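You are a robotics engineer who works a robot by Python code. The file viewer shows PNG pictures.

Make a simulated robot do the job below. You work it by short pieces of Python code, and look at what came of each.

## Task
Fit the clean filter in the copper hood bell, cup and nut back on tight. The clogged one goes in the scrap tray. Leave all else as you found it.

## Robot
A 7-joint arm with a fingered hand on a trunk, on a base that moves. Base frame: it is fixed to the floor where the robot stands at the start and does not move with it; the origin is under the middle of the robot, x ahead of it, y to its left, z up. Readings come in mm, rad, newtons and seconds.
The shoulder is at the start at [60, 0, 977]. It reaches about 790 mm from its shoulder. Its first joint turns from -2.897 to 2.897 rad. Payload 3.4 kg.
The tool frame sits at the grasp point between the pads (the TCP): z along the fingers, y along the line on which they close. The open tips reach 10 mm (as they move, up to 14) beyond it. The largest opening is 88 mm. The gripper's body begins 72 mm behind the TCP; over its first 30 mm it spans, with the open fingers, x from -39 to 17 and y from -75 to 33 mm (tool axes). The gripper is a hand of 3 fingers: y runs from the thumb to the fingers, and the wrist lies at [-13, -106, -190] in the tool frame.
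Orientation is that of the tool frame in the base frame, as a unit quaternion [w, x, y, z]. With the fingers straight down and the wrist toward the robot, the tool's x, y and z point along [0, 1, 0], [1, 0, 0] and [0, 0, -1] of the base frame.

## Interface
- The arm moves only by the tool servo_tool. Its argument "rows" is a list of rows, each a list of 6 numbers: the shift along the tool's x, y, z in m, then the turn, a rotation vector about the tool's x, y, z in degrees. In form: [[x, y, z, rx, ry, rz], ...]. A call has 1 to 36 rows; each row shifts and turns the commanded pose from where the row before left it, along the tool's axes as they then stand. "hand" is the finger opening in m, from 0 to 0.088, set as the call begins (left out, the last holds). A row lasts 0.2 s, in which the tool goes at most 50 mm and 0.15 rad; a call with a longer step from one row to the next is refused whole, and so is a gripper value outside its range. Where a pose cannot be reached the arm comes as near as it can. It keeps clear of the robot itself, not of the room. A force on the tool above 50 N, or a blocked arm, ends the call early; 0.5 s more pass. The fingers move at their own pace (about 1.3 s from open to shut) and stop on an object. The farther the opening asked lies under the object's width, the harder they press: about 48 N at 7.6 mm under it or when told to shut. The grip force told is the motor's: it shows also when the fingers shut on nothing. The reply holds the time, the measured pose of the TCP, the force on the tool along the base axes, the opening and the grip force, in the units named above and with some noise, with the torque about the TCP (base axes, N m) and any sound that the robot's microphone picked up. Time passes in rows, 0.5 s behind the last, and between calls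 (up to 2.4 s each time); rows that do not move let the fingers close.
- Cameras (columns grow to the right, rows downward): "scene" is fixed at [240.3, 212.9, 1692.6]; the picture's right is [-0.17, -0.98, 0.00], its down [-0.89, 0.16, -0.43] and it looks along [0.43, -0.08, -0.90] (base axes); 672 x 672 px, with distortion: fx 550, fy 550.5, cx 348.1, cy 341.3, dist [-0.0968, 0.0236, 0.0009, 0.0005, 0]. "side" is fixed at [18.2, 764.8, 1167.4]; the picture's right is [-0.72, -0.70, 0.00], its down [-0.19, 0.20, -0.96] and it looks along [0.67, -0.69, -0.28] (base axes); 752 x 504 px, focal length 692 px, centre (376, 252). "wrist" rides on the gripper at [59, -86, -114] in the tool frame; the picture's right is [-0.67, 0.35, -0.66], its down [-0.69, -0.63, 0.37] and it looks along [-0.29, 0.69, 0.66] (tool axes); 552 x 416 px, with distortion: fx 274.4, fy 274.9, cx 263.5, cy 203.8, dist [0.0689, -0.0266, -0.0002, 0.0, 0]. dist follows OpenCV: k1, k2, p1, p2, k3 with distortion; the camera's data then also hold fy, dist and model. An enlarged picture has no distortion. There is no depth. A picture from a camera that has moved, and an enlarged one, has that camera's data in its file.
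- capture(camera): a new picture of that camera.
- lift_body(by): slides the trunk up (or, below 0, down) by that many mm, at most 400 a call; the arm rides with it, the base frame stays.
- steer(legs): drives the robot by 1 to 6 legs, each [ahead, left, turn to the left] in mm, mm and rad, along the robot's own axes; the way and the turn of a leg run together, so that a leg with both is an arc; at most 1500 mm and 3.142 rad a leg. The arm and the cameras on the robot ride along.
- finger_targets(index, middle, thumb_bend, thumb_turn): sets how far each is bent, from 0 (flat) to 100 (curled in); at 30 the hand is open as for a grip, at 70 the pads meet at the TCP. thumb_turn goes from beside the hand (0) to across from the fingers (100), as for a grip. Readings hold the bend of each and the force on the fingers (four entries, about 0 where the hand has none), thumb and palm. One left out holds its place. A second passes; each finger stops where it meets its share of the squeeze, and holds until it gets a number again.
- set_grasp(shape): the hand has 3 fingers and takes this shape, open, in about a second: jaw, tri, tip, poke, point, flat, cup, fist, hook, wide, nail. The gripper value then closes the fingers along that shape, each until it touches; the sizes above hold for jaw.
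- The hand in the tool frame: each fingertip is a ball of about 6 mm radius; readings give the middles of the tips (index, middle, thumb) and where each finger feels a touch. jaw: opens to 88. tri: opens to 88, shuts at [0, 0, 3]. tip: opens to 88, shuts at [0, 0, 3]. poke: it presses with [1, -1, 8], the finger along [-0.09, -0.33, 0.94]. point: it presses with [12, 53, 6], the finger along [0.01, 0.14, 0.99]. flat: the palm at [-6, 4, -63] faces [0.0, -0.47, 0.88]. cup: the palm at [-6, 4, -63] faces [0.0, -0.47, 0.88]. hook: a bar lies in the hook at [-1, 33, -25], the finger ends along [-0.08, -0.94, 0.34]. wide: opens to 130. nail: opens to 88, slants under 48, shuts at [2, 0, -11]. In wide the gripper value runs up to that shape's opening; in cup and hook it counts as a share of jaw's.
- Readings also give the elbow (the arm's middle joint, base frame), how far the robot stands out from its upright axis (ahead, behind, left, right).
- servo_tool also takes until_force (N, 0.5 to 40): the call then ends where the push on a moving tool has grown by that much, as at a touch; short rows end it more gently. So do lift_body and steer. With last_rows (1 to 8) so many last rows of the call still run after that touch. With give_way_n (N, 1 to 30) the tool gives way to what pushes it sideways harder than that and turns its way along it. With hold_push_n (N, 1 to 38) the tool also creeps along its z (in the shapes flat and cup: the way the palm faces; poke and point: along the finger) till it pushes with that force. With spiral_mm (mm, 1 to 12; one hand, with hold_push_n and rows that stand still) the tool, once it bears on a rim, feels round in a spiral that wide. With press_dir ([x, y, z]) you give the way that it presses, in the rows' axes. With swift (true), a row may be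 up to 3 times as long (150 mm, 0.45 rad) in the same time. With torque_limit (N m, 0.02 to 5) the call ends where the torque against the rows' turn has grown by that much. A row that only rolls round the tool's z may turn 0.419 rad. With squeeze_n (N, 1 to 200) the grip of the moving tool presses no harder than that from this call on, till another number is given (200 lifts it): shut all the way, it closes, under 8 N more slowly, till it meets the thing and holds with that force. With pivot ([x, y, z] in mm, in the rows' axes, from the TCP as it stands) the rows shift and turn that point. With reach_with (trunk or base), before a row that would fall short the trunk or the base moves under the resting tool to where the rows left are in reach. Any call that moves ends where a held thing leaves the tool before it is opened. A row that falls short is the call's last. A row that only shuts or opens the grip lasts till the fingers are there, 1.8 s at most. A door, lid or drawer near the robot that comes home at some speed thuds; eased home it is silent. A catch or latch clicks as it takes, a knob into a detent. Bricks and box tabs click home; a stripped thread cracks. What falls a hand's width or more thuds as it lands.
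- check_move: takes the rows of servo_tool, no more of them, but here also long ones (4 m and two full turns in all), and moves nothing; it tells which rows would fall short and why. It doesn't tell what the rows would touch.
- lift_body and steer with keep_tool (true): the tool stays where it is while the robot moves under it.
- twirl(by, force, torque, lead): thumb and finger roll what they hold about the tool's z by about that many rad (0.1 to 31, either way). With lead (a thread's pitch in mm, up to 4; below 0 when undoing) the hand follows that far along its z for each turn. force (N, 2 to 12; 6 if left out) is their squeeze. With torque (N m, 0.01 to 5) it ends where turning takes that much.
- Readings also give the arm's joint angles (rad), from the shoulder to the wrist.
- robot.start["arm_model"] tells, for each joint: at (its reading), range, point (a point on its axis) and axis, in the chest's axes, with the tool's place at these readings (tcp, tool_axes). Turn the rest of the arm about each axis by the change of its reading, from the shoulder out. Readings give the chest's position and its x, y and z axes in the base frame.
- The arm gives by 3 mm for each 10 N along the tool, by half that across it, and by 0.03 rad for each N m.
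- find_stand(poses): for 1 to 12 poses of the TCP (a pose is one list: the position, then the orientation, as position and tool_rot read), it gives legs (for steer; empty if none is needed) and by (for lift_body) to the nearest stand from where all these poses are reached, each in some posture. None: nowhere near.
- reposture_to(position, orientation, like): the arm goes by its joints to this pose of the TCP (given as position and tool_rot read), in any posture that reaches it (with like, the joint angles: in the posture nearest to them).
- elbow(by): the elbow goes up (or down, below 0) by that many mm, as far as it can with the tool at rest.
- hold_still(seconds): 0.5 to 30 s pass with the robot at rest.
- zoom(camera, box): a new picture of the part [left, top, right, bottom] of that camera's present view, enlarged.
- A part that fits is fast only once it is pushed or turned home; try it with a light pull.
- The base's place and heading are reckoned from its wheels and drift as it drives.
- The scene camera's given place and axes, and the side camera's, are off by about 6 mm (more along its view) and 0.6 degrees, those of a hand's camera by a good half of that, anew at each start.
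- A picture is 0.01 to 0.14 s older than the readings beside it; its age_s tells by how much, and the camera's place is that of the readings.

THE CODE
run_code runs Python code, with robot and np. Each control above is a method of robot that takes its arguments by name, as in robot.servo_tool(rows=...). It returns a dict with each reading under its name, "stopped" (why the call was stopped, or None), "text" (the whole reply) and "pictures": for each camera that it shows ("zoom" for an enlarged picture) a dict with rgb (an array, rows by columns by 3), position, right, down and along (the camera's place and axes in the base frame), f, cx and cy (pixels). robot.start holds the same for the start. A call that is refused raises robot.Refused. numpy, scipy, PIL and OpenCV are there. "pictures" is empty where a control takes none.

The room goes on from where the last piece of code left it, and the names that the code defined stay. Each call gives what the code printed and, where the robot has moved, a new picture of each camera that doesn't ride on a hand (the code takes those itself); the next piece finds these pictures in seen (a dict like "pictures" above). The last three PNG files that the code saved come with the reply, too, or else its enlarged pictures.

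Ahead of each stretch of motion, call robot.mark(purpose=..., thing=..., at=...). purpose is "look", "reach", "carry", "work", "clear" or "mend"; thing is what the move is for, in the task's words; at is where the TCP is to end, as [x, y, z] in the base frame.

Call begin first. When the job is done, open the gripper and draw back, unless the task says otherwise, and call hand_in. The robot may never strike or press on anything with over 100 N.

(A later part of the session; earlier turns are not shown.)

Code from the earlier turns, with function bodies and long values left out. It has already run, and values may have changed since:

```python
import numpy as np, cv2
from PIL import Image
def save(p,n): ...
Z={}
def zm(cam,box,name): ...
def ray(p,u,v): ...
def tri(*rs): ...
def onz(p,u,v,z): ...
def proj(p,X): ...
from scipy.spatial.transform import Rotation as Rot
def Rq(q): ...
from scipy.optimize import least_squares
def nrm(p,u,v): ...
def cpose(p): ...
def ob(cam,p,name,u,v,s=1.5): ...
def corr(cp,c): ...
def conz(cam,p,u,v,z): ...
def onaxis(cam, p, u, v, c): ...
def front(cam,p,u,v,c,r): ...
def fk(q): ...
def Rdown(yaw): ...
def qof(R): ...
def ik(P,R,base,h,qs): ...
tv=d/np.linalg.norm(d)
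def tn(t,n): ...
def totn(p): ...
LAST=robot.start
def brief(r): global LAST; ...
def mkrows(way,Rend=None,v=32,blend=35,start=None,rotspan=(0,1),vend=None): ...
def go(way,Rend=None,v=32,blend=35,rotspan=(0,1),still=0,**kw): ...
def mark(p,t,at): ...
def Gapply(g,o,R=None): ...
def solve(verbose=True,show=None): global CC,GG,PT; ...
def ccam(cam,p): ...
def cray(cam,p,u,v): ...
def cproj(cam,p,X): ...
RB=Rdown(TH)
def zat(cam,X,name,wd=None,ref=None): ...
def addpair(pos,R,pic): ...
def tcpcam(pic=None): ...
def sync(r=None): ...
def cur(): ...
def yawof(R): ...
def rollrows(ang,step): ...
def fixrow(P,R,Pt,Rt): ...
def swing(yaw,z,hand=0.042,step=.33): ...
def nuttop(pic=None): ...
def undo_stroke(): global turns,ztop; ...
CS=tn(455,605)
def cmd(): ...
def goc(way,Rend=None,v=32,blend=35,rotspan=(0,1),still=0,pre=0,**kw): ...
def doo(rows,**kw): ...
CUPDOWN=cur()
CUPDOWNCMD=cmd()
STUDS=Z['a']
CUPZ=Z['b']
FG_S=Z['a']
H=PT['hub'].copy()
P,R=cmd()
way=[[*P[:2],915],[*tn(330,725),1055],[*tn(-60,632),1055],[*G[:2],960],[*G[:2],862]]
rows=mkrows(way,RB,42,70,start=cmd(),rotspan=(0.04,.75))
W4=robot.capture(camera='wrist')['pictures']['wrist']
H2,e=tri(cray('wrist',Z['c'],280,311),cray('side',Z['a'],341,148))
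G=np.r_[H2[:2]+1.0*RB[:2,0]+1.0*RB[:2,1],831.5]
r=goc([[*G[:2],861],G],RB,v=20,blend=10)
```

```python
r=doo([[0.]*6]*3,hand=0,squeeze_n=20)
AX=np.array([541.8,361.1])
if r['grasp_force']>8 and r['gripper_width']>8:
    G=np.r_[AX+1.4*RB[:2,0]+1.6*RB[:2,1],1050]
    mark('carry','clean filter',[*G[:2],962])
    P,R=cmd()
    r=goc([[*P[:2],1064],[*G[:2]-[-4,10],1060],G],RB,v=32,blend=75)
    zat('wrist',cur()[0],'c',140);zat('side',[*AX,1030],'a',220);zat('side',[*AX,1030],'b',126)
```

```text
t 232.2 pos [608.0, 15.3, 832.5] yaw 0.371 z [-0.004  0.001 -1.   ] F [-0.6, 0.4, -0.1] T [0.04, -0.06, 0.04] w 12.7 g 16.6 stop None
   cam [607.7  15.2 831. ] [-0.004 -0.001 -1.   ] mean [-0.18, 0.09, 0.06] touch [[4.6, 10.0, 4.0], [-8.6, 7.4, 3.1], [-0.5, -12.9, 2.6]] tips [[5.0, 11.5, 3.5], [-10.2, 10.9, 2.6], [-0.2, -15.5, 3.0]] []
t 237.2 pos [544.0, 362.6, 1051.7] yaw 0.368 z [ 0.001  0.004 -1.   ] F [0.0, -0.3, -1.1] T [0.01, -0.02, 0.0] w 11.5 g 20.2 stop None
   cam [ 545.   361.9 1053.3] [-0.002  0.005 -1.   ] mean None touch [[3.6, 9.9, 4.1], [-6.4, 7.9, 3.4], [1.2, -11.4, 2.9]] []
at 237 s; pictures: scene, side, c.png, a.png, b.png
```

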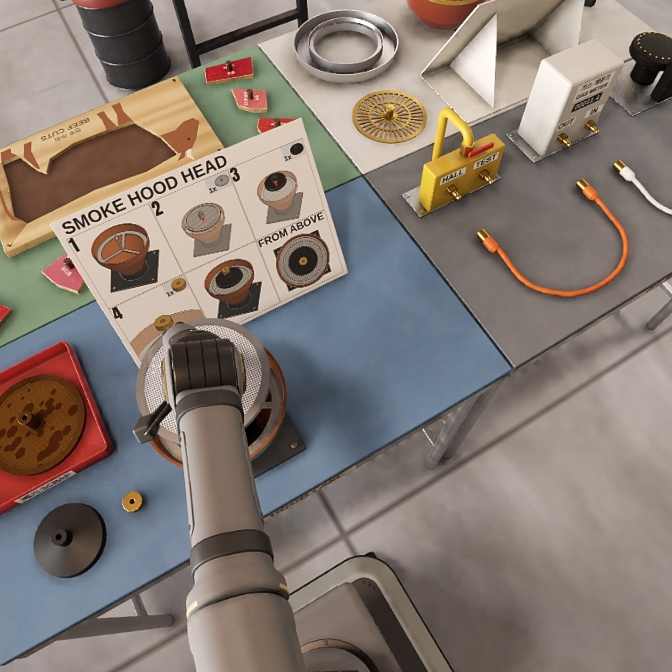

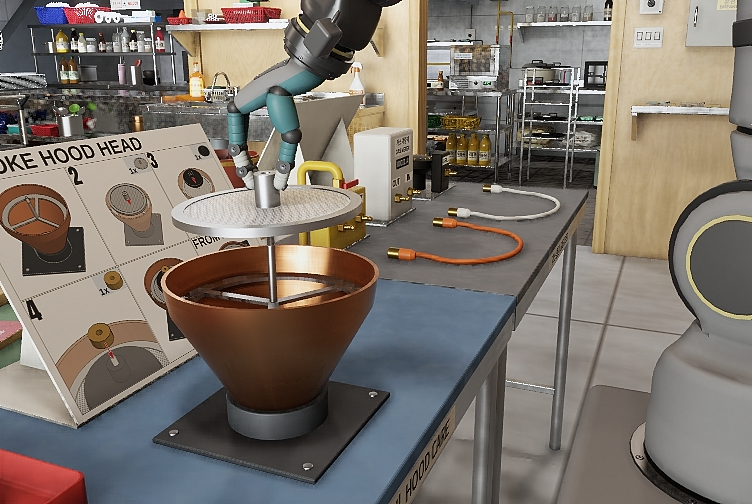

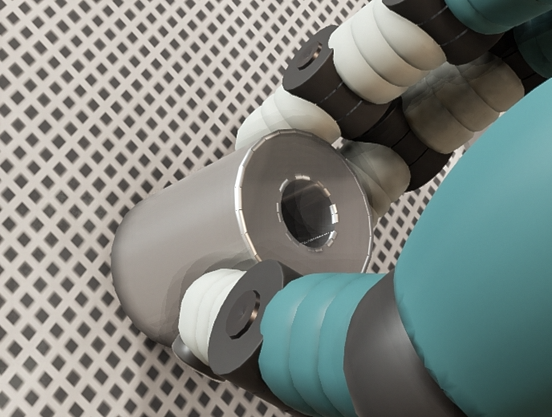

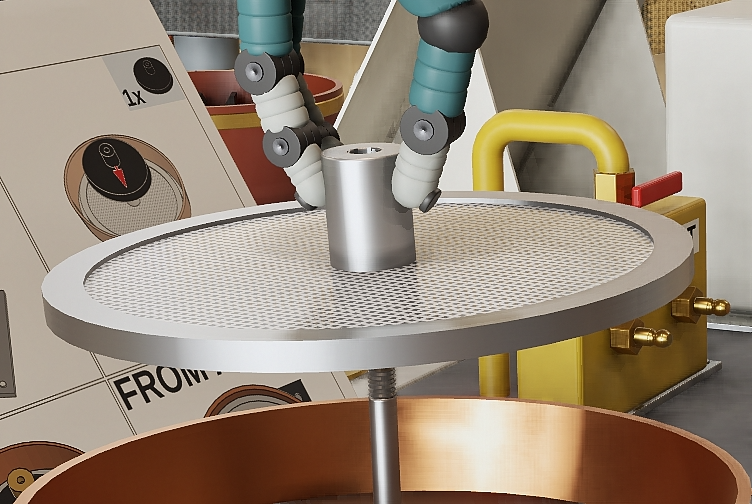

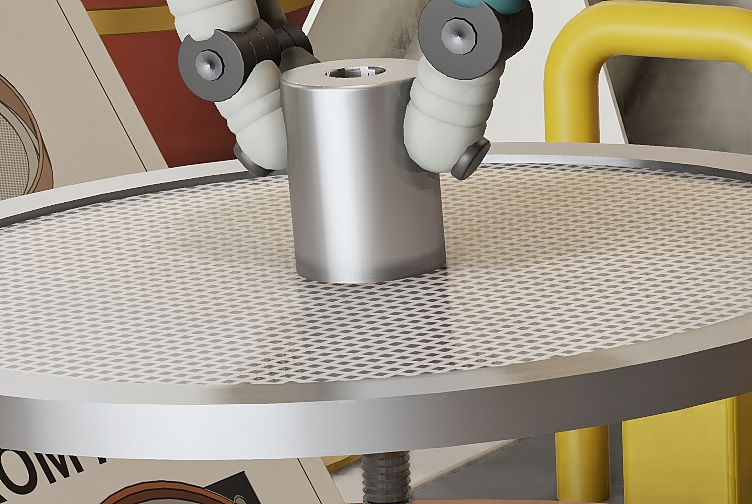

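```python
from scipy.ndimage import map_coordinates,gaussian_filter
def cprojN(cam,p,X):
    o,R=ccam(cam,p);q=(np.array(X,float)-o)@R
    if 'dist' in p:
        K=np.array([[p['f'],0,p['cx']],[0,p.get('fy',p['f']),p['cy']],[0,0,1]])
        return cv2.projectPoints(q,np.zeros(3),np.zeros(3),K,np.array(p['dist'],float))[0][:,0]
    return np.c_[p['cx']+p['f']*q[:,0]/q[:,2],p['cy']+p['f']*q[:,1]/q[:,2]]
def circ(x,rad,dz,angs):
    Rr=Rot.from_rotvec([x[3],x[4],0]).as_matrix()
    return x[:3]+np.c_[rad*np.cos(angs),rad*np.sin(angs),np.full(len(angs),dz)]@Rr.T
def overlay(cam,p,x,circs,name):
    im=np.array(p['rgb']).astype(np.uint8).copy();im=cv2.resize(im,None,fx=1.6,fy=1.6,interpolation=cv2.INTER_CUBIC)
    for rad,dz in circs:
        for u in cprojN(cam,p,circ(x,rad,dz,np.linspace(0,2*np.pi,72))): 
            if abs(u).max()<5000: cv2.circle(im,(int(round(u[0]*1.6)),int(round(u[1]*1.6))),1,(255,0,0),-1)
    Image.fromarray(im).save(name)
def fitpose(x0,feats,pts,search=(10,5,3)):
    # feats: (cam,pic,rad,dz,angs); pts: (cam,pic,dz,u,v,sigma)
    x=np.array(x0,float)
    for sr in search:
        M=[]
        for cam,p,rad,dz,angs in feats:
            g=gaussian_filter(np.array(p['rgb'],float),(1,1,0))
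            u=cprojN(cam,p,circ(x,rad,dz,angs));u2=cprojN(cam,p,circ(x,rad,dz,angs+.01));t=u2-u;t/=np.linalg.norm(t,axis=1)[:,None];n=np.c_[-t[:,1],t[:,0]]
            s=np.arange(-sr,sr+.1,.25);tg=[]
            for a,b,c in zip(u,n,t):
                pr=np.mean([[map_coordinates(g[...,k],[a[1]+s*b[1]+o*c[1]-.5,a[0]+s*b[0]+o*c[0]-.5],order=1,mode='nearest') for k in range(3)] for o in (-3,-1.5,0,1.5,3)],0)
                gr=np.linalg.norm(np.gradient(pr,axis=1),axis=0);tg.append(a+s[np.argmax(gr)]*b)
            ok=(u[:,0]>3)&(u[:,1]>3)&(u[:,0]<g.shape[1]-3)&(u[:,1]<g.shape[0]-3)
            M.append((cam,p,rad,dz,angs[ok],np.array(tg)[ok],n[ok]))
        def f(x):
            r=[]
            for cam,p,rad,dz,angs,tg,n in M: r+=list(((cprojN(cam,p,circ(x,rad,dz,angs))-tg)*n).sum(1)/1.5)
            for cam,p,dz,uu,vv,sg in pts: r+=list((cprojN(cam,p,circ(x,0,dz,np.zeros(1)))[0]-[uu,vv])/sg)
            return np.array(r)
        s_=least_squares(f,x,loss='soft_l1',x_scale=[1,1,1,.01,.01]);x=s_.x
    return x,np.median(abs(s_.fun))
top,e=tri(cray('side',Z['b'],356,72),cray('wrist',Z['c'],309,214));print(top,e)
WF=robot.capture(camera='wrist')['pictures']['wrist']
zat('scene',[*AX,1030],'s',170)
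# hand-picked start
def f0(x):
    r=list((x[:3]-top)/.5)
    for (u,v),dz in [((43,293),-29),((694,240),-29),((500,193),-29),((250,206),-29),((300,373),-38),((500,354),-38)]:
        r.append(np.linalg.norm(cprojN('side',Z['a'],circ(x,90.3,dz,np.linspace(0,2*np.pi,3000)))-[u,v],axis=1).min()/2)
    return r
x=least_squares(f0,np.r_[top,-.03,.02],x_scale=[1,1,1,.01,.01]).x;print(x.round(3))
FC=[(90.3,-29),(90.3,-38),(78.5,-29),(12,0),(12,-32)]
overlay('side',Z['a'],x,FC,'o1.png');overlay('wrist',WF,x,FC,'o2.png');overlay('scene',Z['s'],x,FC,'o3.png')
```

```text
[ 545.   360.7 1059.1] [0.31, 0.31]
[ 5.449520e+02  3.608520e+02  1.058657e+03 -3.100000e-02  1.100000e-02]
at 237 s; pictures: o1.png, o2.png, o3.png
```

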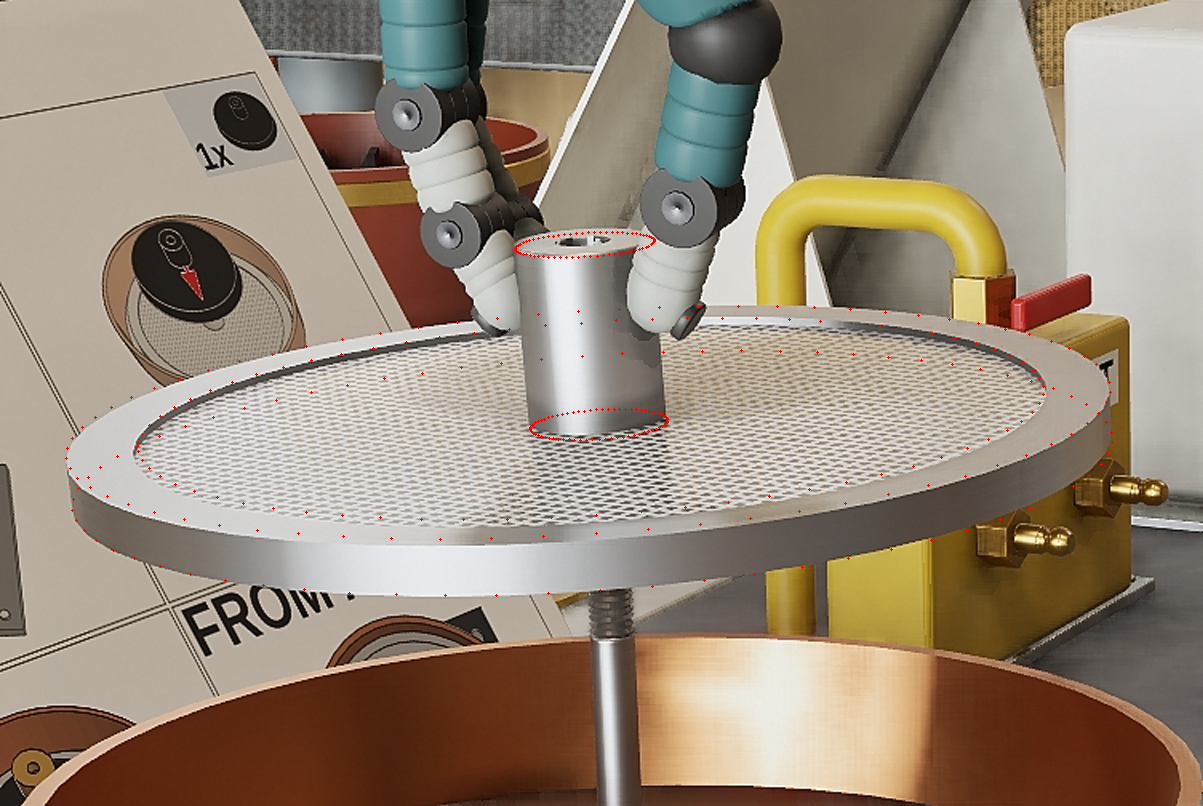

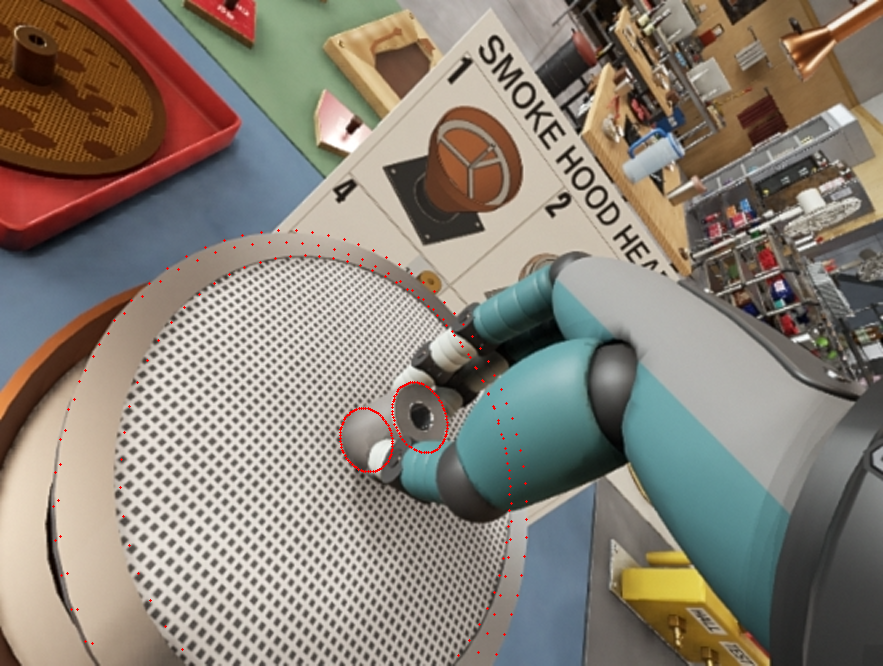

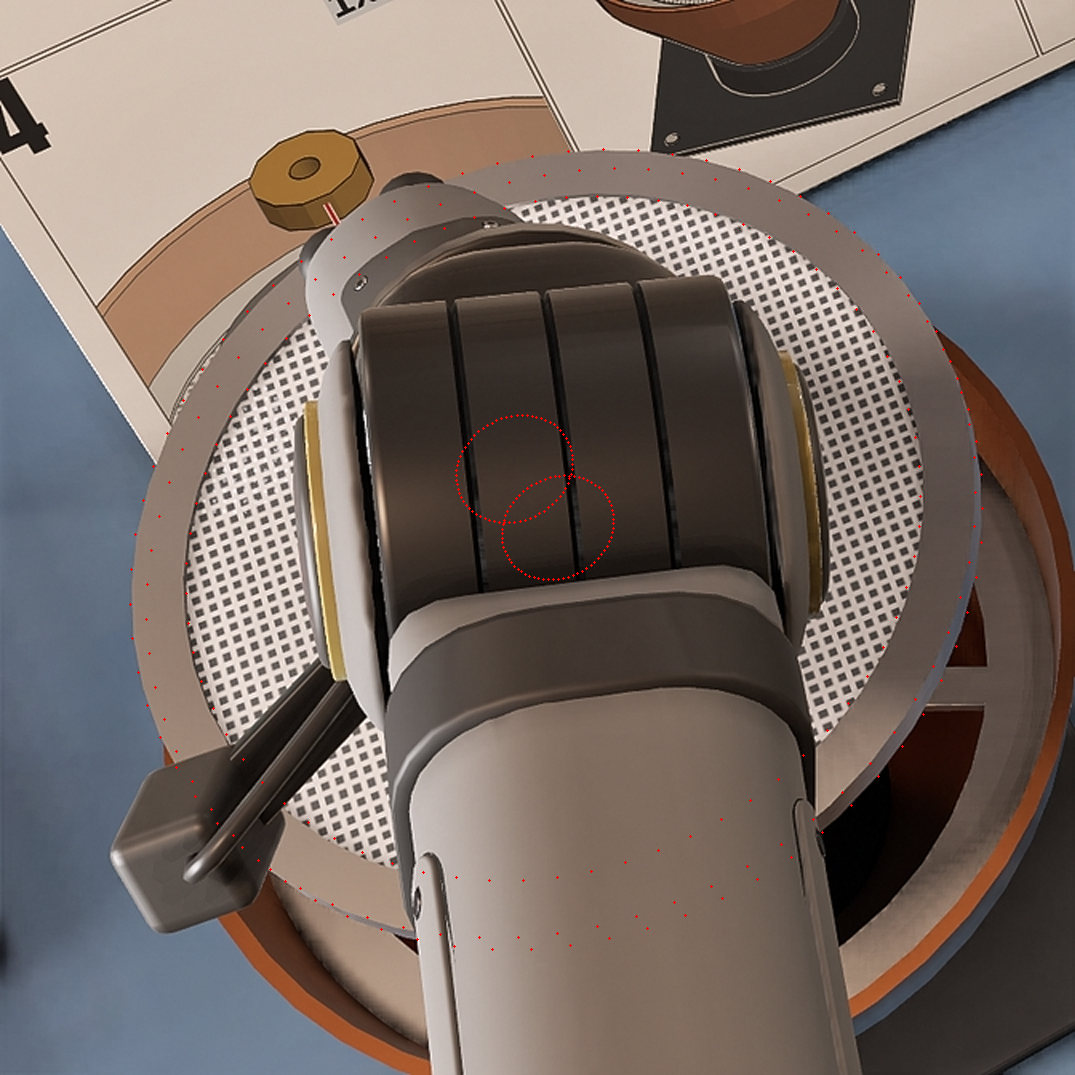

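```python
def A(a,b,n=14): return np.radians(np.linspace(a,b,n))
def filtpose(x0,save_=False,sr=(8,4,2.5)):
    c=x0[:3]-[0,0,29]
    sd=zat('side',c,'a',220);sc=zat('scene',c,'s',170);wf=robot.capture(camera='wrist')['pictures']['wrist']
    feats=[('side',sd,90.2,-38,A(85,200,24)),('side',sd,90.2,-29,A(-10,50,10)),('side',sd,90.2,-29,A(-110,-60,8)),
           ('scene',sc,90.2,-29,A(-55,5)),('scene',sc,90.2,-29,A(65,110)),('scene',sc,90.2,-38,A(-140,-100)),
           ('wrist',wf,90.2,-29,A(45,100))]
    x,m=fitpose(x0,feats,[],sr)
    if save_: overlay('side',sd,x,FC,'o1.png');overlay('wrist',wf,x,FC,'o2.png')
    return x,m
x1,m=filtpose(x);print(x1.round(3),m,circ(x1,0,-38,np.zeros(1)))
xm=(x+x1)/2
def align(xm,dzhole,target,gain=1.):
    P,R=cur();hole=circ(xm,0,dzhole,np.zeros(1))[0]
    Q=Rot.from_rotvec([-xm[3]*gain,-xm[4]*gain,0]).as_matrix()
    return np.array(target)+Q@(P-hole),Q@R
Pt,Rt=align(xm,-38,[*AX,1012.5]);print(Pt,cur()[0],cmd()[0])
r=doo(mkrows([Pt],Rt,v=4,start=cur()))
def moved(x,a,b):
    Q=b[1]@a[1].T;n=Q@Rot.from_rotvec([x[3],x[4],0]).apply([0,0,1]);return np.r_[b[0]+Q@(x[:3]-a[0]),-n[1],n[0]]
x2=moved(xm,tcpcam(WF),cur());print('pred',x2.round(3),circ(x2,0,-38,np.zeros(1)))
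x3,m=filtpose(x2,True);print(x3.round(3),m,circ(x3,0,-38,np.zeros(1)))
```

```text
[ 5.450870e+02  3.609160e+02  1.058511e+03 -3.500000e-02  1.500000e-02] 0.2720706978833929 [[ 544.52297644  359.58959405 1020.53795223]]
[ 541.80568167  362.25344279 1045.22735888] [ 544.95593354  361.86392036 1053.27652686] [ 542.69608484  363.29410925 1050.68766874]
t 238.5 pos [539.8, 363.0, 1044.1] yaw 0.369 z [ 0.014  0.034 -0.999] F [1.3, 0.0, -1.3] T [0.0, 0.01, 0.01] w 11.5 g 19.5 stop None
   cam [ 540.3  363.  1042.9] [ 0.015  0.033 -0.999] mean None touch [[4.0, 9.8, 4.1], [-6.9, 7.7, 3.3], [1.4, -11.2, 3.6]] tips [[5.0, 11.5, 3.5], [-8.9, 10.6, 2.9], [0.1, -15.3, 1.9]] []
pred [ 5.40238e+02  3.61832e+02  1.04819e+03 -4.00000e-03 -4.00000e-03] [[ 540.38976669  361.67277927 1010.19033795]]
[5.41854e+02 3.61082e+02 1.04841e+03 7.00000e-03 1.30000e-02] 0.5360924988611979 [[ 541.34741666  361.34570037 1010.41390557]]
at 239 s; pictures: scene, side, s.png, o1.png, o2.png
```

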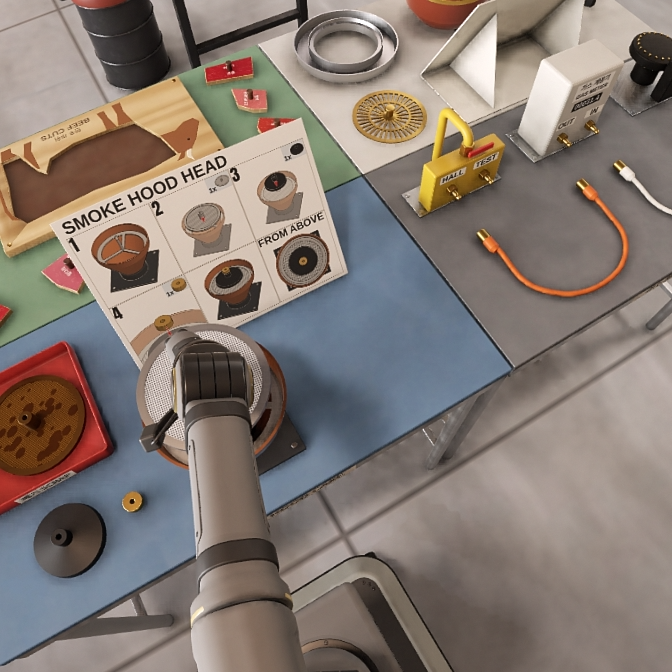

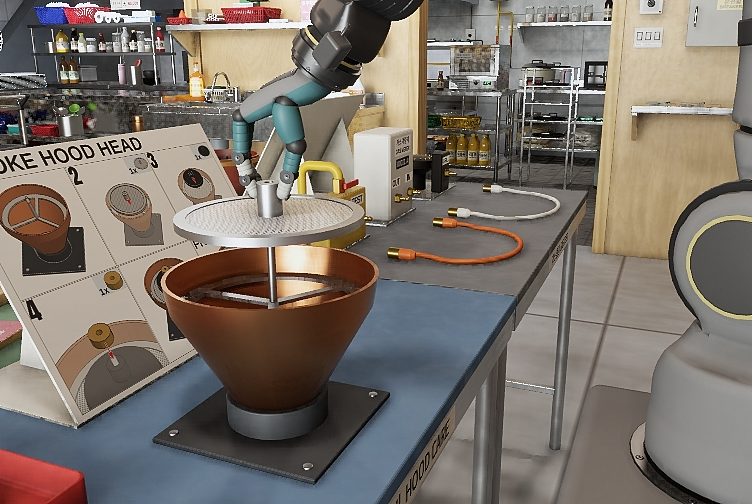

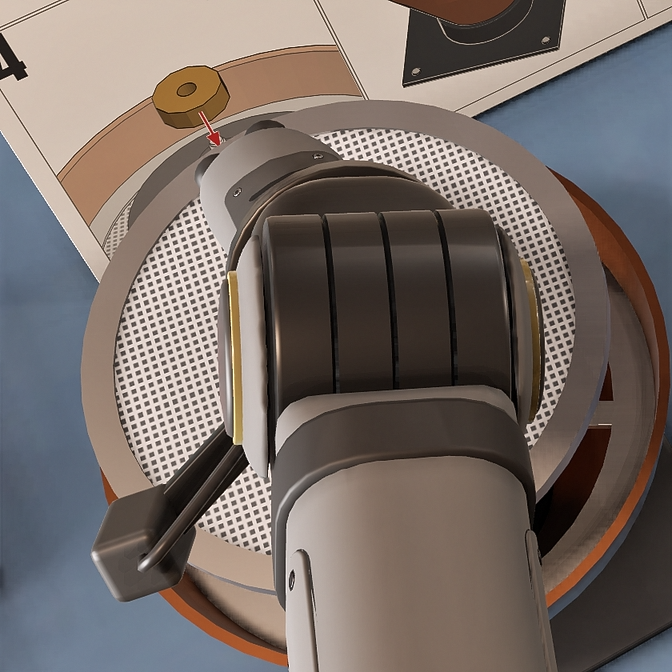

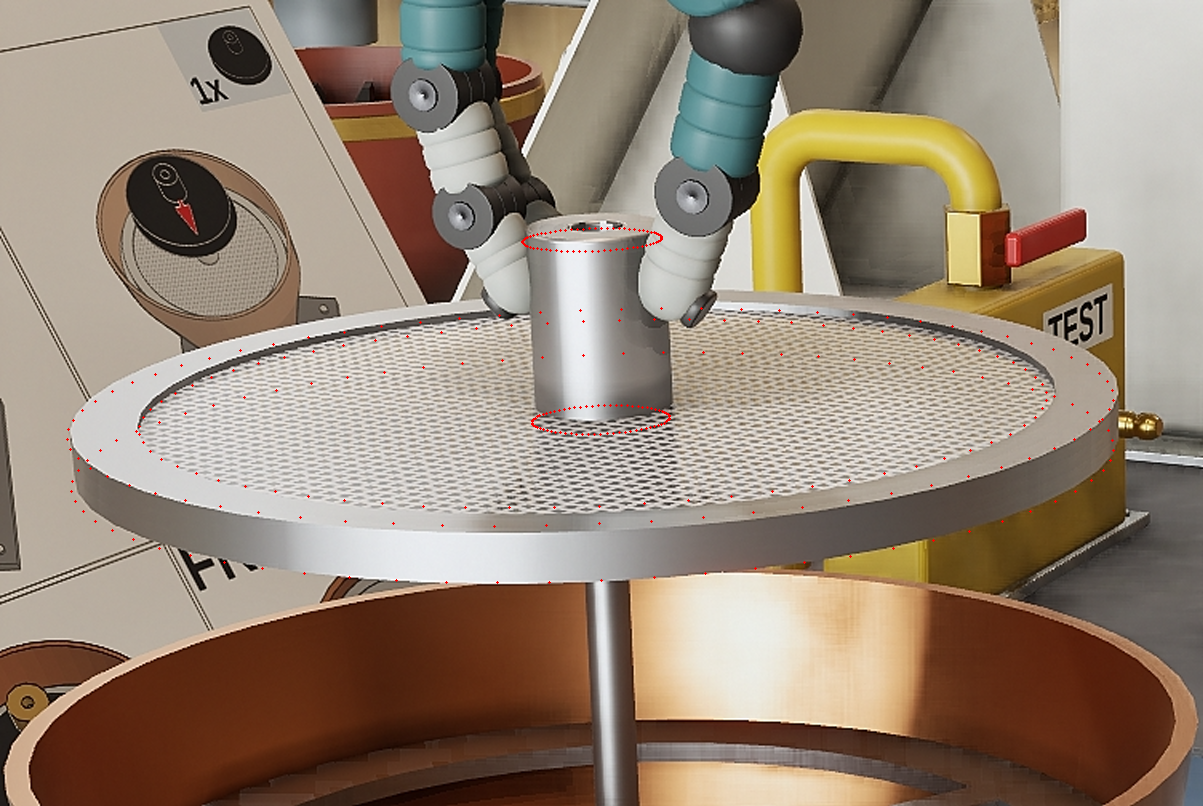

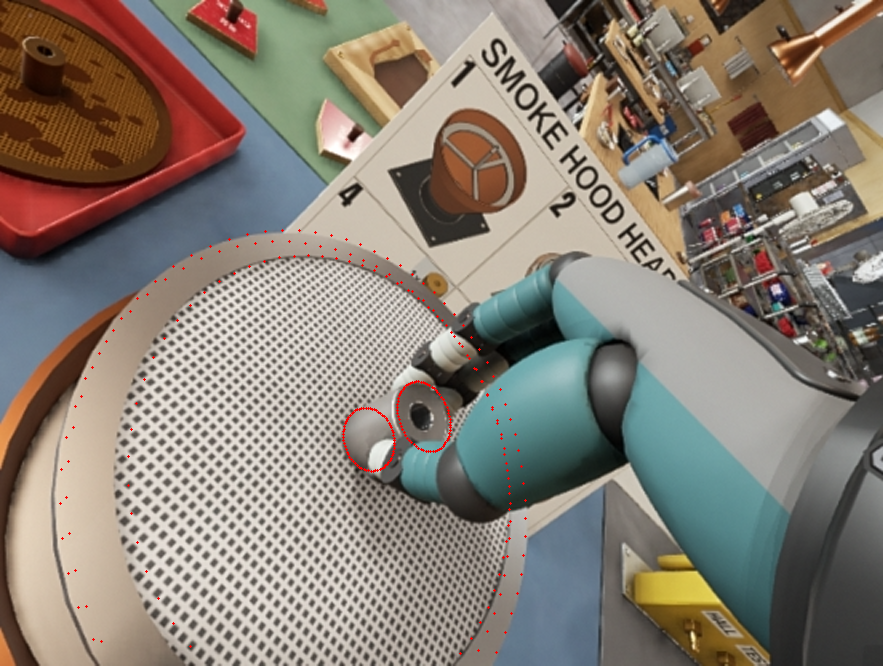

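```python
def filtpose(x0,save_=False,sr=(8,4,2.5)):
    c=x0[:3]-[0,0,29]
    sd=zat('side',c,'a',220);sc=zat('scene',c,'s',170)
    feats=[('side',sd,90.2,-38,A(60,215,30)),('side',sd,90.2,-29,A(-10,50,10)),('side',sd,90.2,-29,A(-110,-60,8)),
           ('scene',sc,90.2,-29,A(-55,5)),('scene',sc,90.2,-29,A(65,110)),('scene',sc,90.2,-38,A(-140,-100))]
    x,m=fitpose(x0,feats,[],sr)
    if save_: overlay('side',sd,x,FC,'o1.png');overlay('scene',sc,x,FC,'o2.png')
    return x,m
x3,m=filtpose(np.r_[541,360.8,1050.7,0,0],True);print(x3.round(3),m,circ(x3,0,-38,np.zeros(1)))
print('stud by fixed cameras',tri(cray('side',FG_S,370,122),cray('scene',STUDS,306,281)))
```

```text
[ 5.39989e+02  3.61567e+02  1.05031e+03 -9.00000e-03  0.00000e+00] 0.18372127825008838 [[ 539.97776495  361.24041695 1012.31163234]]
stud by fixed cameras (array([ 541.9,  361.2, 1007.7]), [0.04, 0.04])
at 239 s; pictures: s.png, o1.png, o2.png
```

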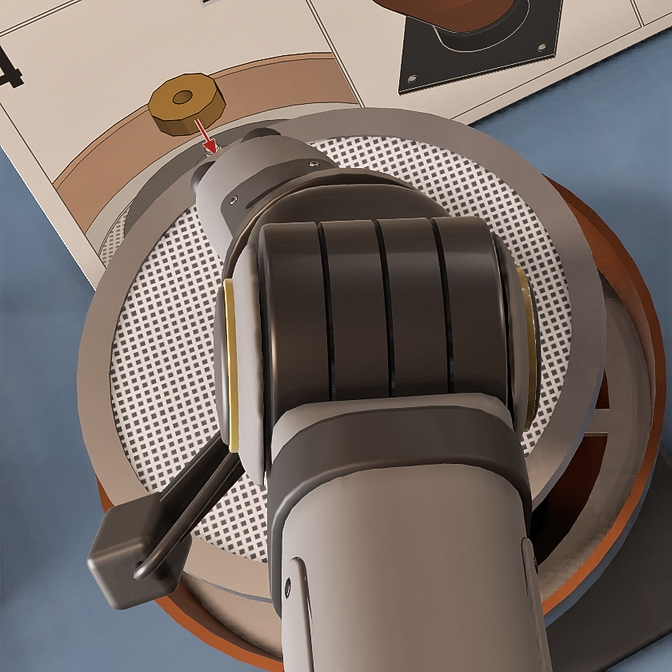

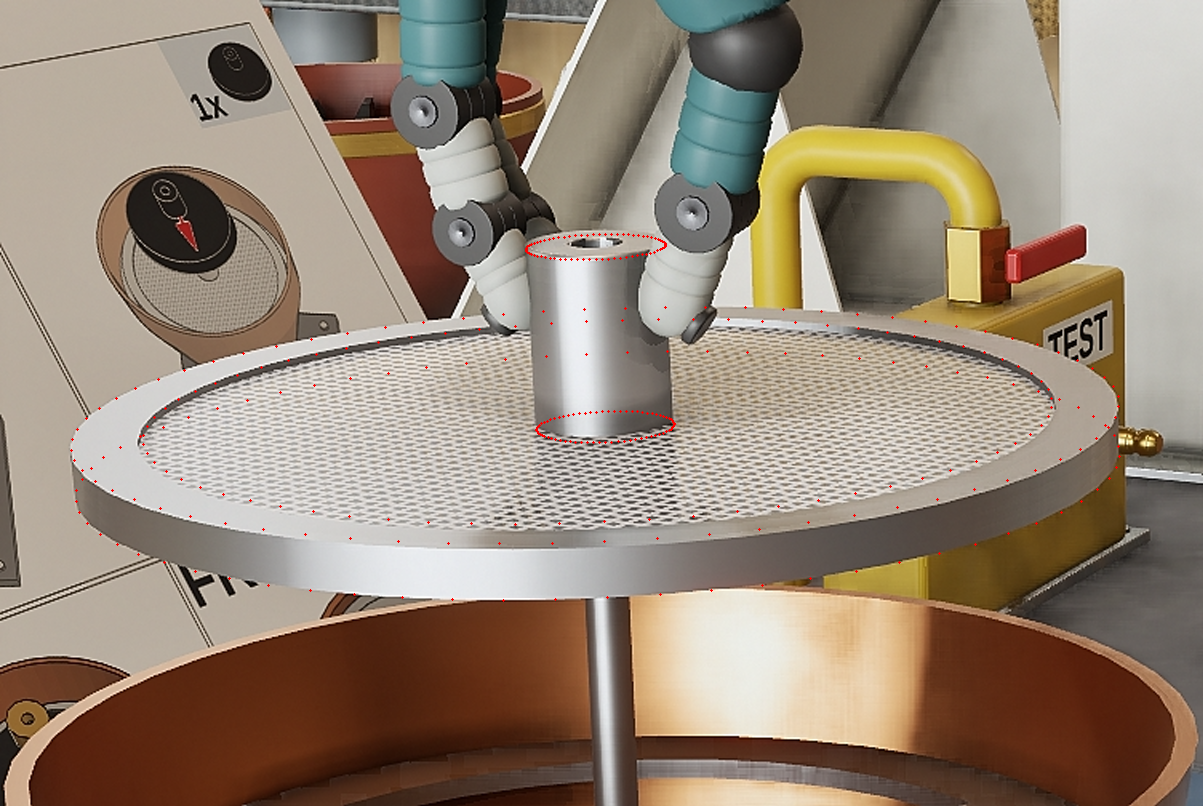

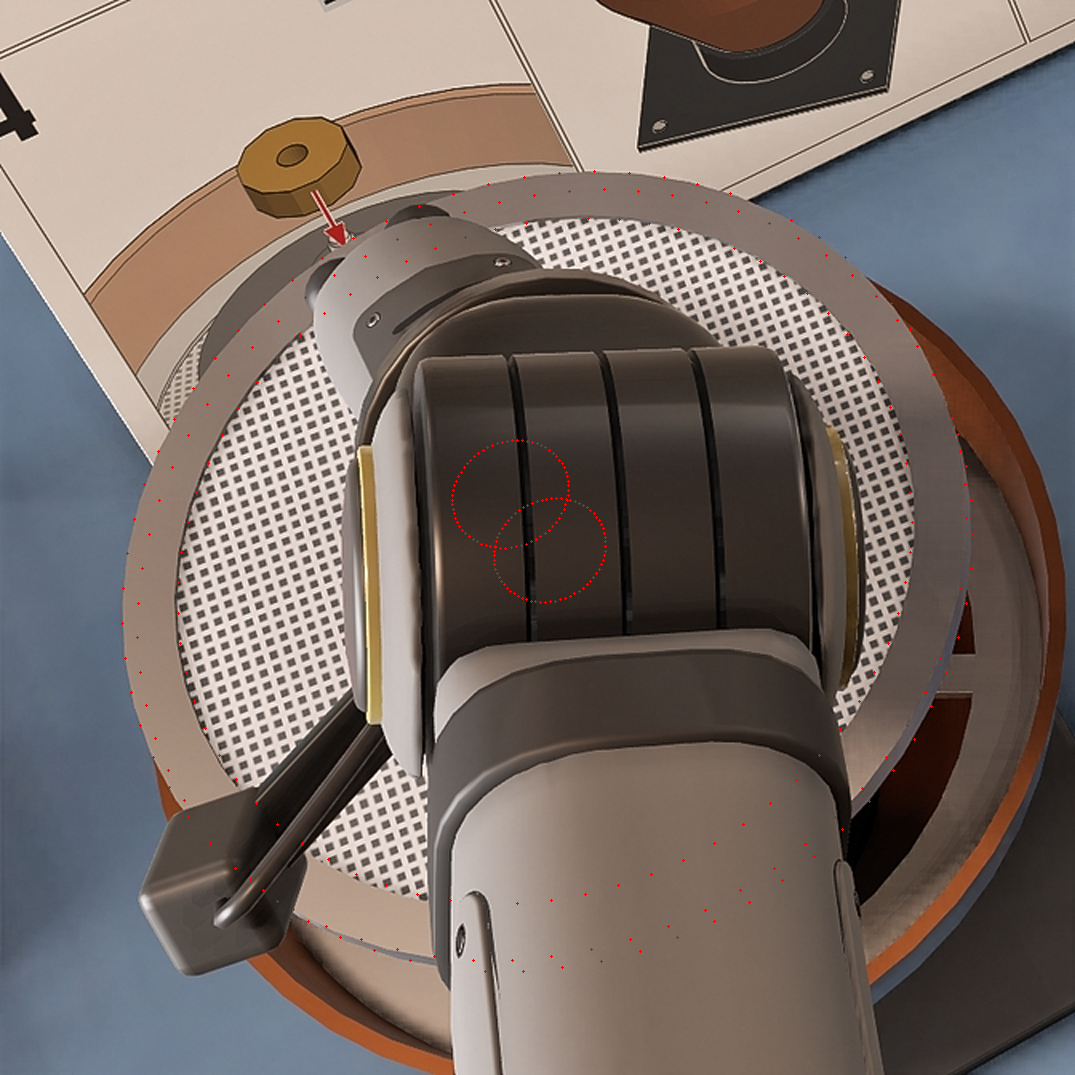

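```python
def wrows(steps,rot=None):
    P,R=cur();rows=[]
    for i,s in enumerate(steps):
        rv=np.zeros(3) if (rot is None or i>0) else np.array(rot,float)
        rows.append([float(v) for v in [*(R.T@np.array(s,float)/1000),*np.degrees(R.T@rv)]]);R=Rot.from_rotvec(rv).as_matrix()@R
    return rows
mark('work','clean filter',[541.8,362.5,962])
r=doo(wrows([[1.6,-.2,-1]]+[[0,0,-2.5]]*4+[[0,0,-5]]*13+[[0,0,-2]]*6,rot=[.005,0,0]),until_force=5)
zat('side',[*AX,985],'a',130);zat('wrist',[*AX,975],'c',200);print(r['text'])
```

```text
t 243.8 pos [542.8, 363.5, 961.4] yaw 0.369 z [ 0.017  0.042 -0.999] F [0.8, -1.0, 0.6] T [0.0, -0.03, -0.03] w 11.1 g 20.1 stop stopped in row 24: the force on the tool changed by as much as was asked; the commanded pose now lies on the row's line, as far along as the tool got
   cam [543.2 362.2 961.9] [ 0.018  0.04  -0.999] mean None touch [[4.0, 9.8, 4.0], [-8.1, 6.7, 2.8], [0.2, -11.9, 2.2]] tips [[5.0, 11.5, 3.5], [-9.7, 10.3, 3.3], [0.1, -15.3, 1.9]] []
t: 243.8
position: [542.8, 363.5, 961.4]
tool_rot: [-0.005, 0.565, 0.825, 0.022]
wrist_force: [0.8, -1.0, 0.6]
wrist_torque: [0.0, -0.03, -0.03]
gripper_width: 11.1
grasp_force: 20.1
shape: jaw
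bend: [63.0, 66.0, 62.0, 100.0]
finger forces: [15.8, 4.6, 0.1, 0.2, 19.2, 0.1]
fingertips: [[5.0, 11.5, 3.5], [-9.7, 10.3, 3.3], [0.1, -15.3, 1.9]]
touch: [[4.0, 9.8, 4.0], [-8.1, 6.7, 2.8], [0.2, -11.9, 2.2]]
joint angles: [0.466, 0.033, 0.232, 2.155, 0.513, 0.337, -0.654]
elbow: [172.4, 269.0, 1297.7]
joints allow a turn about the tool's z of: [0.0, -3.142]
trunk travel left (down, up): [-514.0, 76.0]
robot x, y, heading: [77.9, 239.5, 0.375]
stands out: [522.0, 275.0, 274.0, 276.0]
chest position: [75.6, 240.5, 1039.1]
chest axes: [[0.9316, 0.3636, 0.0004], [-0.3636, 0.9316, -0.0004], [-0.0005, 0.0002, 1.0]]
stopped in row 24: the force on the tool changed by as much as was asked; the commanded pose now lies on the row's line, as far along as the tool got
at 244 s; pictures: scene, side, a.png, c.png
```

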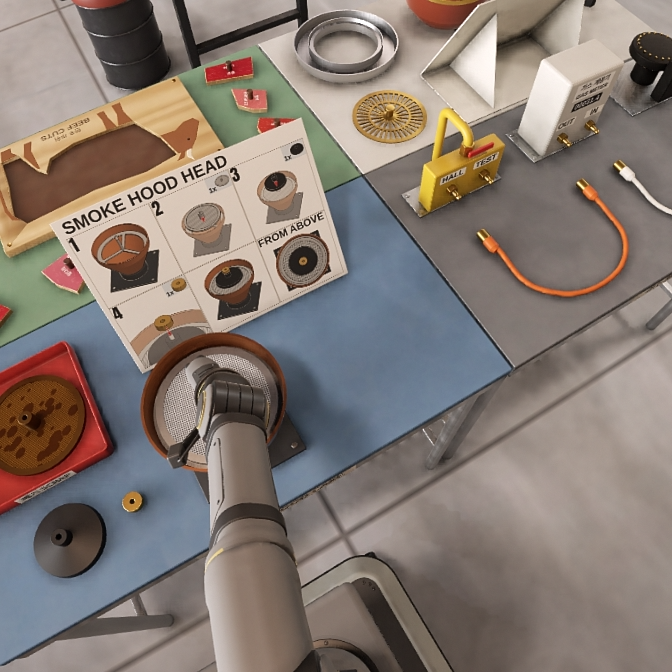

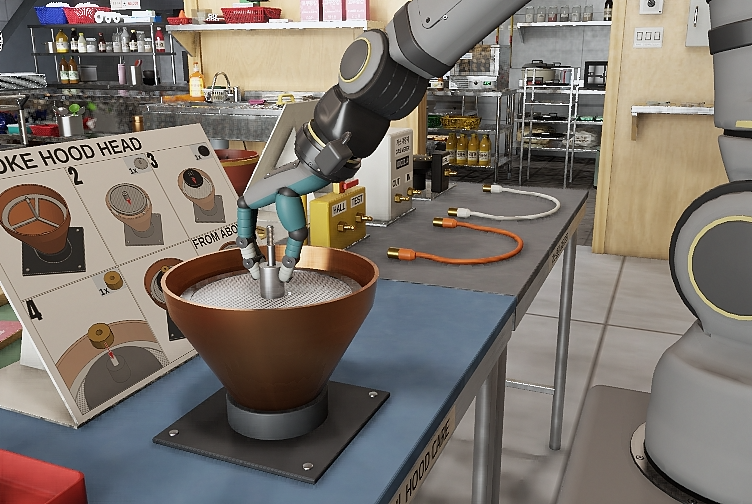

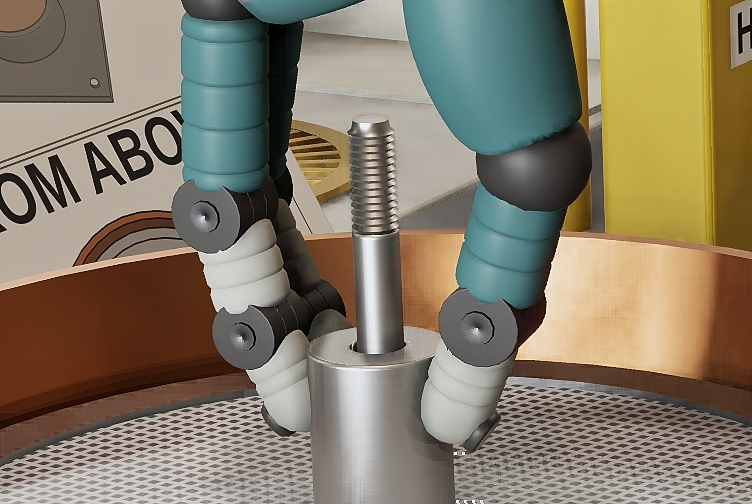

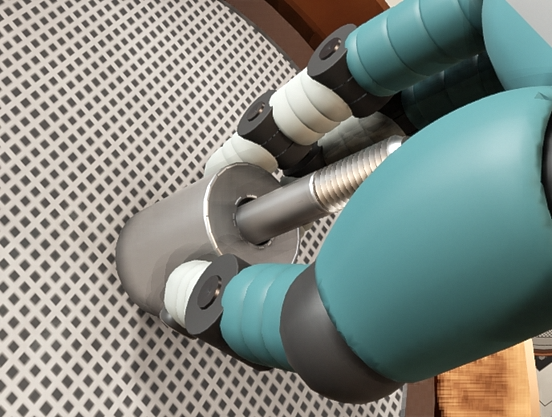

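```python
CP=conz('scene',CUPZ,347,316,842);print(CP,CUPDOWN[0],CUPDOWNCMD[0])
zz=zat('scene',[*CS,835],'b',112);print(np.abs(np.array(zz['rgb'],float)-np.array(CUPZ['rgb'],float)).mean())
G=np.r_[CP[:2]+1.4*RB[:2,0]+1.2*RB[:2,1],835.5]
mark('reach','cup',G)
P,R=cmd()
r=goc([[*P[:2],1062],[*G[:2],1050],[*G[:2],866]],RB,v=38,blend=[38,90][0]+12,rotspan=(.1,.6),pre=1,hand=0.044)
zat('wrist',CP,'c',160);print(cproj('wrist',Z['c'],CP));zm('scene',[125,320,315,510],'a')
```

```text
[404.1 640.  842. ] [401.86260676 640.10454588 835.51955802] [400.51073553 640.54385178 836.09280241]
4.265226403061225
t 249.1 pos [405.3, 640.3, 866.0] yaw 0.37 z [-0.008  0.003 -1.   ] F [0.2, -0.9, -0.7] T [0.0, 0.02, -0.02] w 43.1 g 0.1 stop None
   cam [404.7 640.3 864.8] [-0.008  0.003 -1.   ] mean None touch None []
[276.42744547 211.55556289]
at 249 s; pictures: scene, side, b.png, c.png, a.png
```

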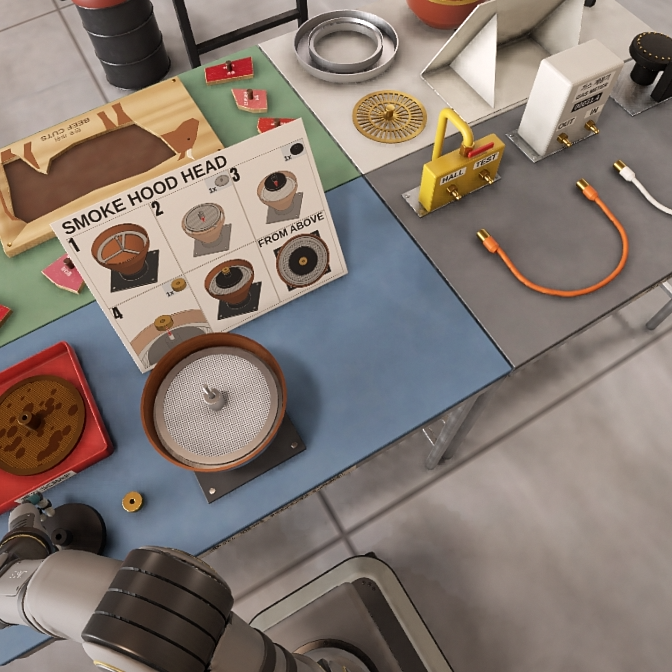

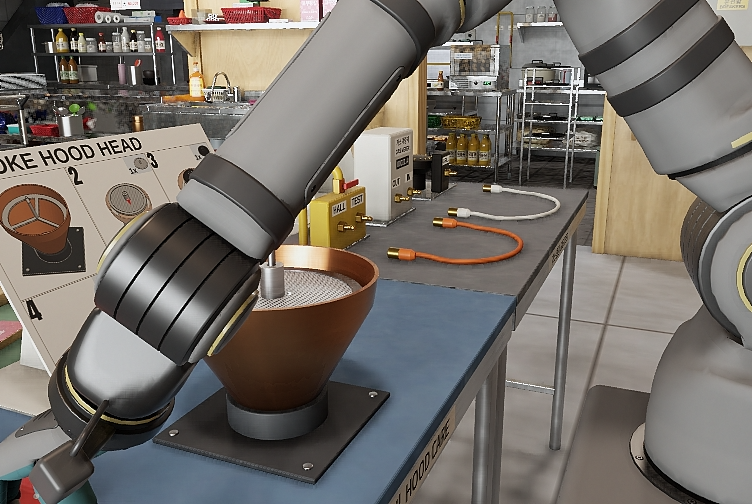

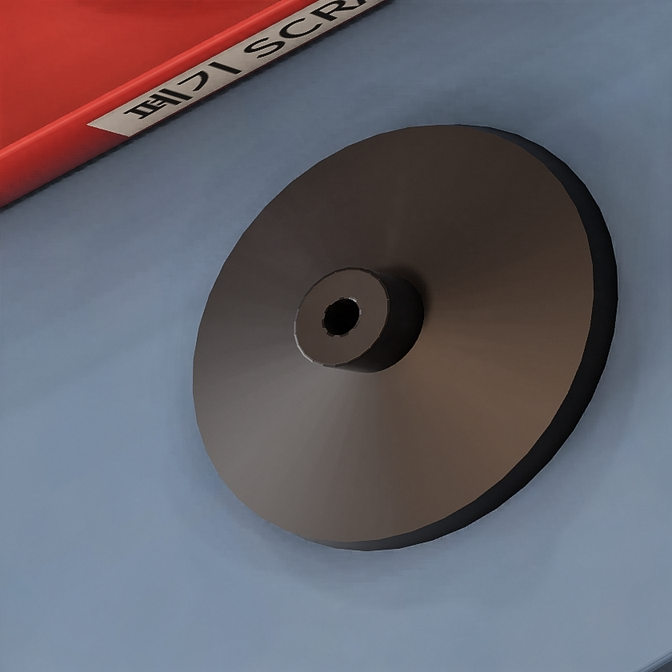

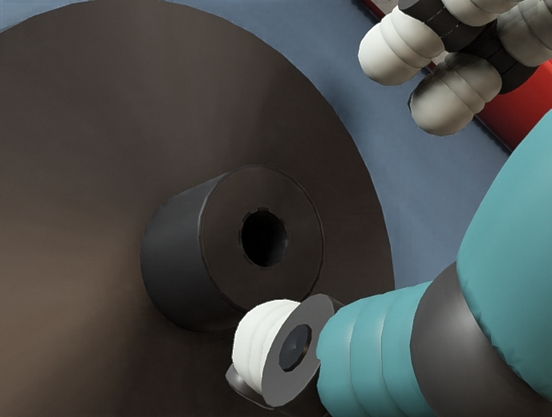

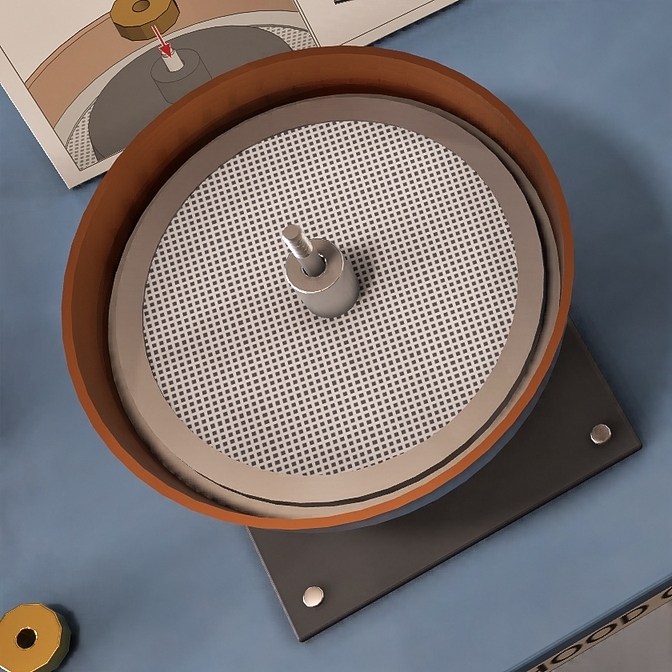

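```python
CW=conz('wrist',Z['c'],263,237,842);print(CW)
Cc=(CW[:2]+(CUPDOWN[0][:2]-1.6*RB[:2,0]-1.0*RB[:2,1]))/2;print(Cc)
G=np.r_[Cc+1.6*RB[:2,0]+1.0*RB[:2,1],835.5]
mark('reach','cup',G)
r=goc([G],RB,v=14)
zat('wrist',np.r_[Cc,842],'c',140);print(conz('wrist',Z['c'],276,208,842),cproj('wrist',Z['c'],np.r_[Cc,842]))
```

```text
[399.1 638.  842. ]
[400.30302781 638.12587248]
t 250.4 pos [399.7, 639.3, 835.6] yaw 0.367 z [ 0.003 -0.002 -1.   ] F [-0.6, -0.1, 0.0] T [0.01, 0.0, -0.01] w 43.1 g 0.0 stop None
   cam [401.5 639.3 835.2] [ 0.    -0.002 -1.   ] mean None touch None []
[400.6 639.  842. ] [277.79955493 214.42694861]
at 250 s; pictures: scene, side, c.png
```

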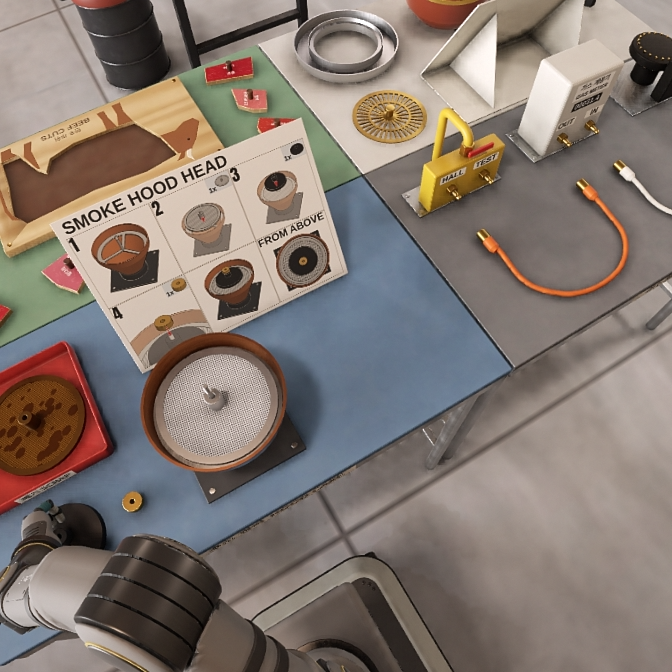

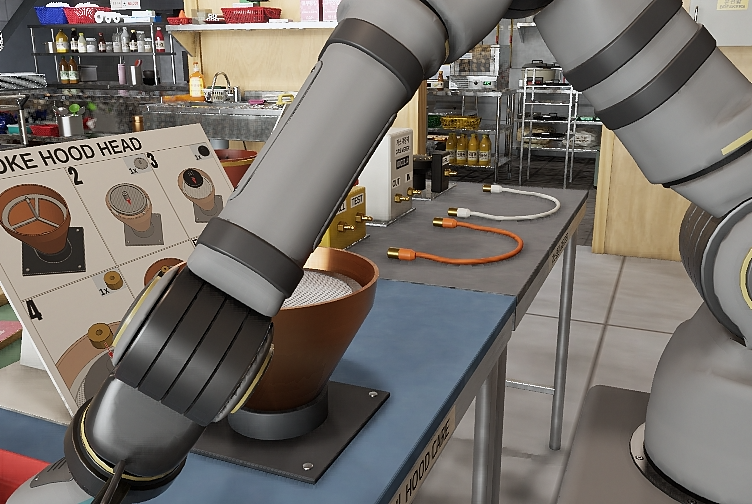

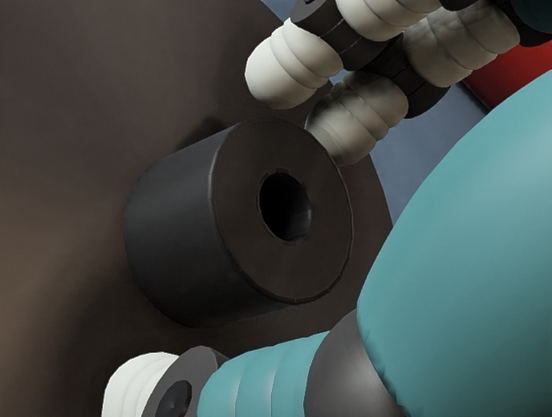

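```python
r=doo([[0.]*6]*3,hand=0,squeeze_n=16)
if r['grasp_force']>8 and r['gripper_width']>10:
    G=np.r_[AX+1.6*RB[:2,0]+1.3*RB[:2,1],1053]
    mark('carry','cup',[*G[:2],988])
    P,R=cmd()
    r=goc([[*P[:2],1068],[*(G[:2]+8*tv),1063],G],RB,v=34,blend=90)
    zat('wrist',cur()[0],'c',140);zat('side',[*AX,1030],'a',150);zat('scene',[*AX,1030],'s',120)
```

```text
t 252.3 pos [399.8, 639.3, 835.5] yaw 0.367 z [ 0.003 -0.002 -1.   ] F [1.1, -0.1, -0.4] T [-0.03, 0.01, 0.01] w 16.2 g 15.5 stop None
   cam [401.6 639.3 835.1] [ 0.001 -0.001 -1.   ] mean [0.23, 0.02, 0.02] touch [[2.4, 10.6, 2.9], [-8.2, 9.6, 3.4], [0.8, -13.3, 1.7]] tips [[5.3, 13.1, 2.6], [-8.0, 12.4, 3.6], [1.4, -16.6, 1.8]] []
t 256.3 pos [543.6, 364.5, 1054.9] yaw 0.367 z [ 0.002 -0.001 -1.   ] F [-0.7, -0.3, -1.4] T [0.01, -0.01, 0.01] w 16.1 g 15.6 stop None
   cam [ 542.   363.6 1053.5] [ 0.002  0.    -1.   ] mean None touch [[3.8, 9.7, 3.0], [-8.2, 9.9, 2.6], [0.1, -12.7, 2.4]] []
at 256 s; pictures: scene, side, c.png, a.png, s.png
```

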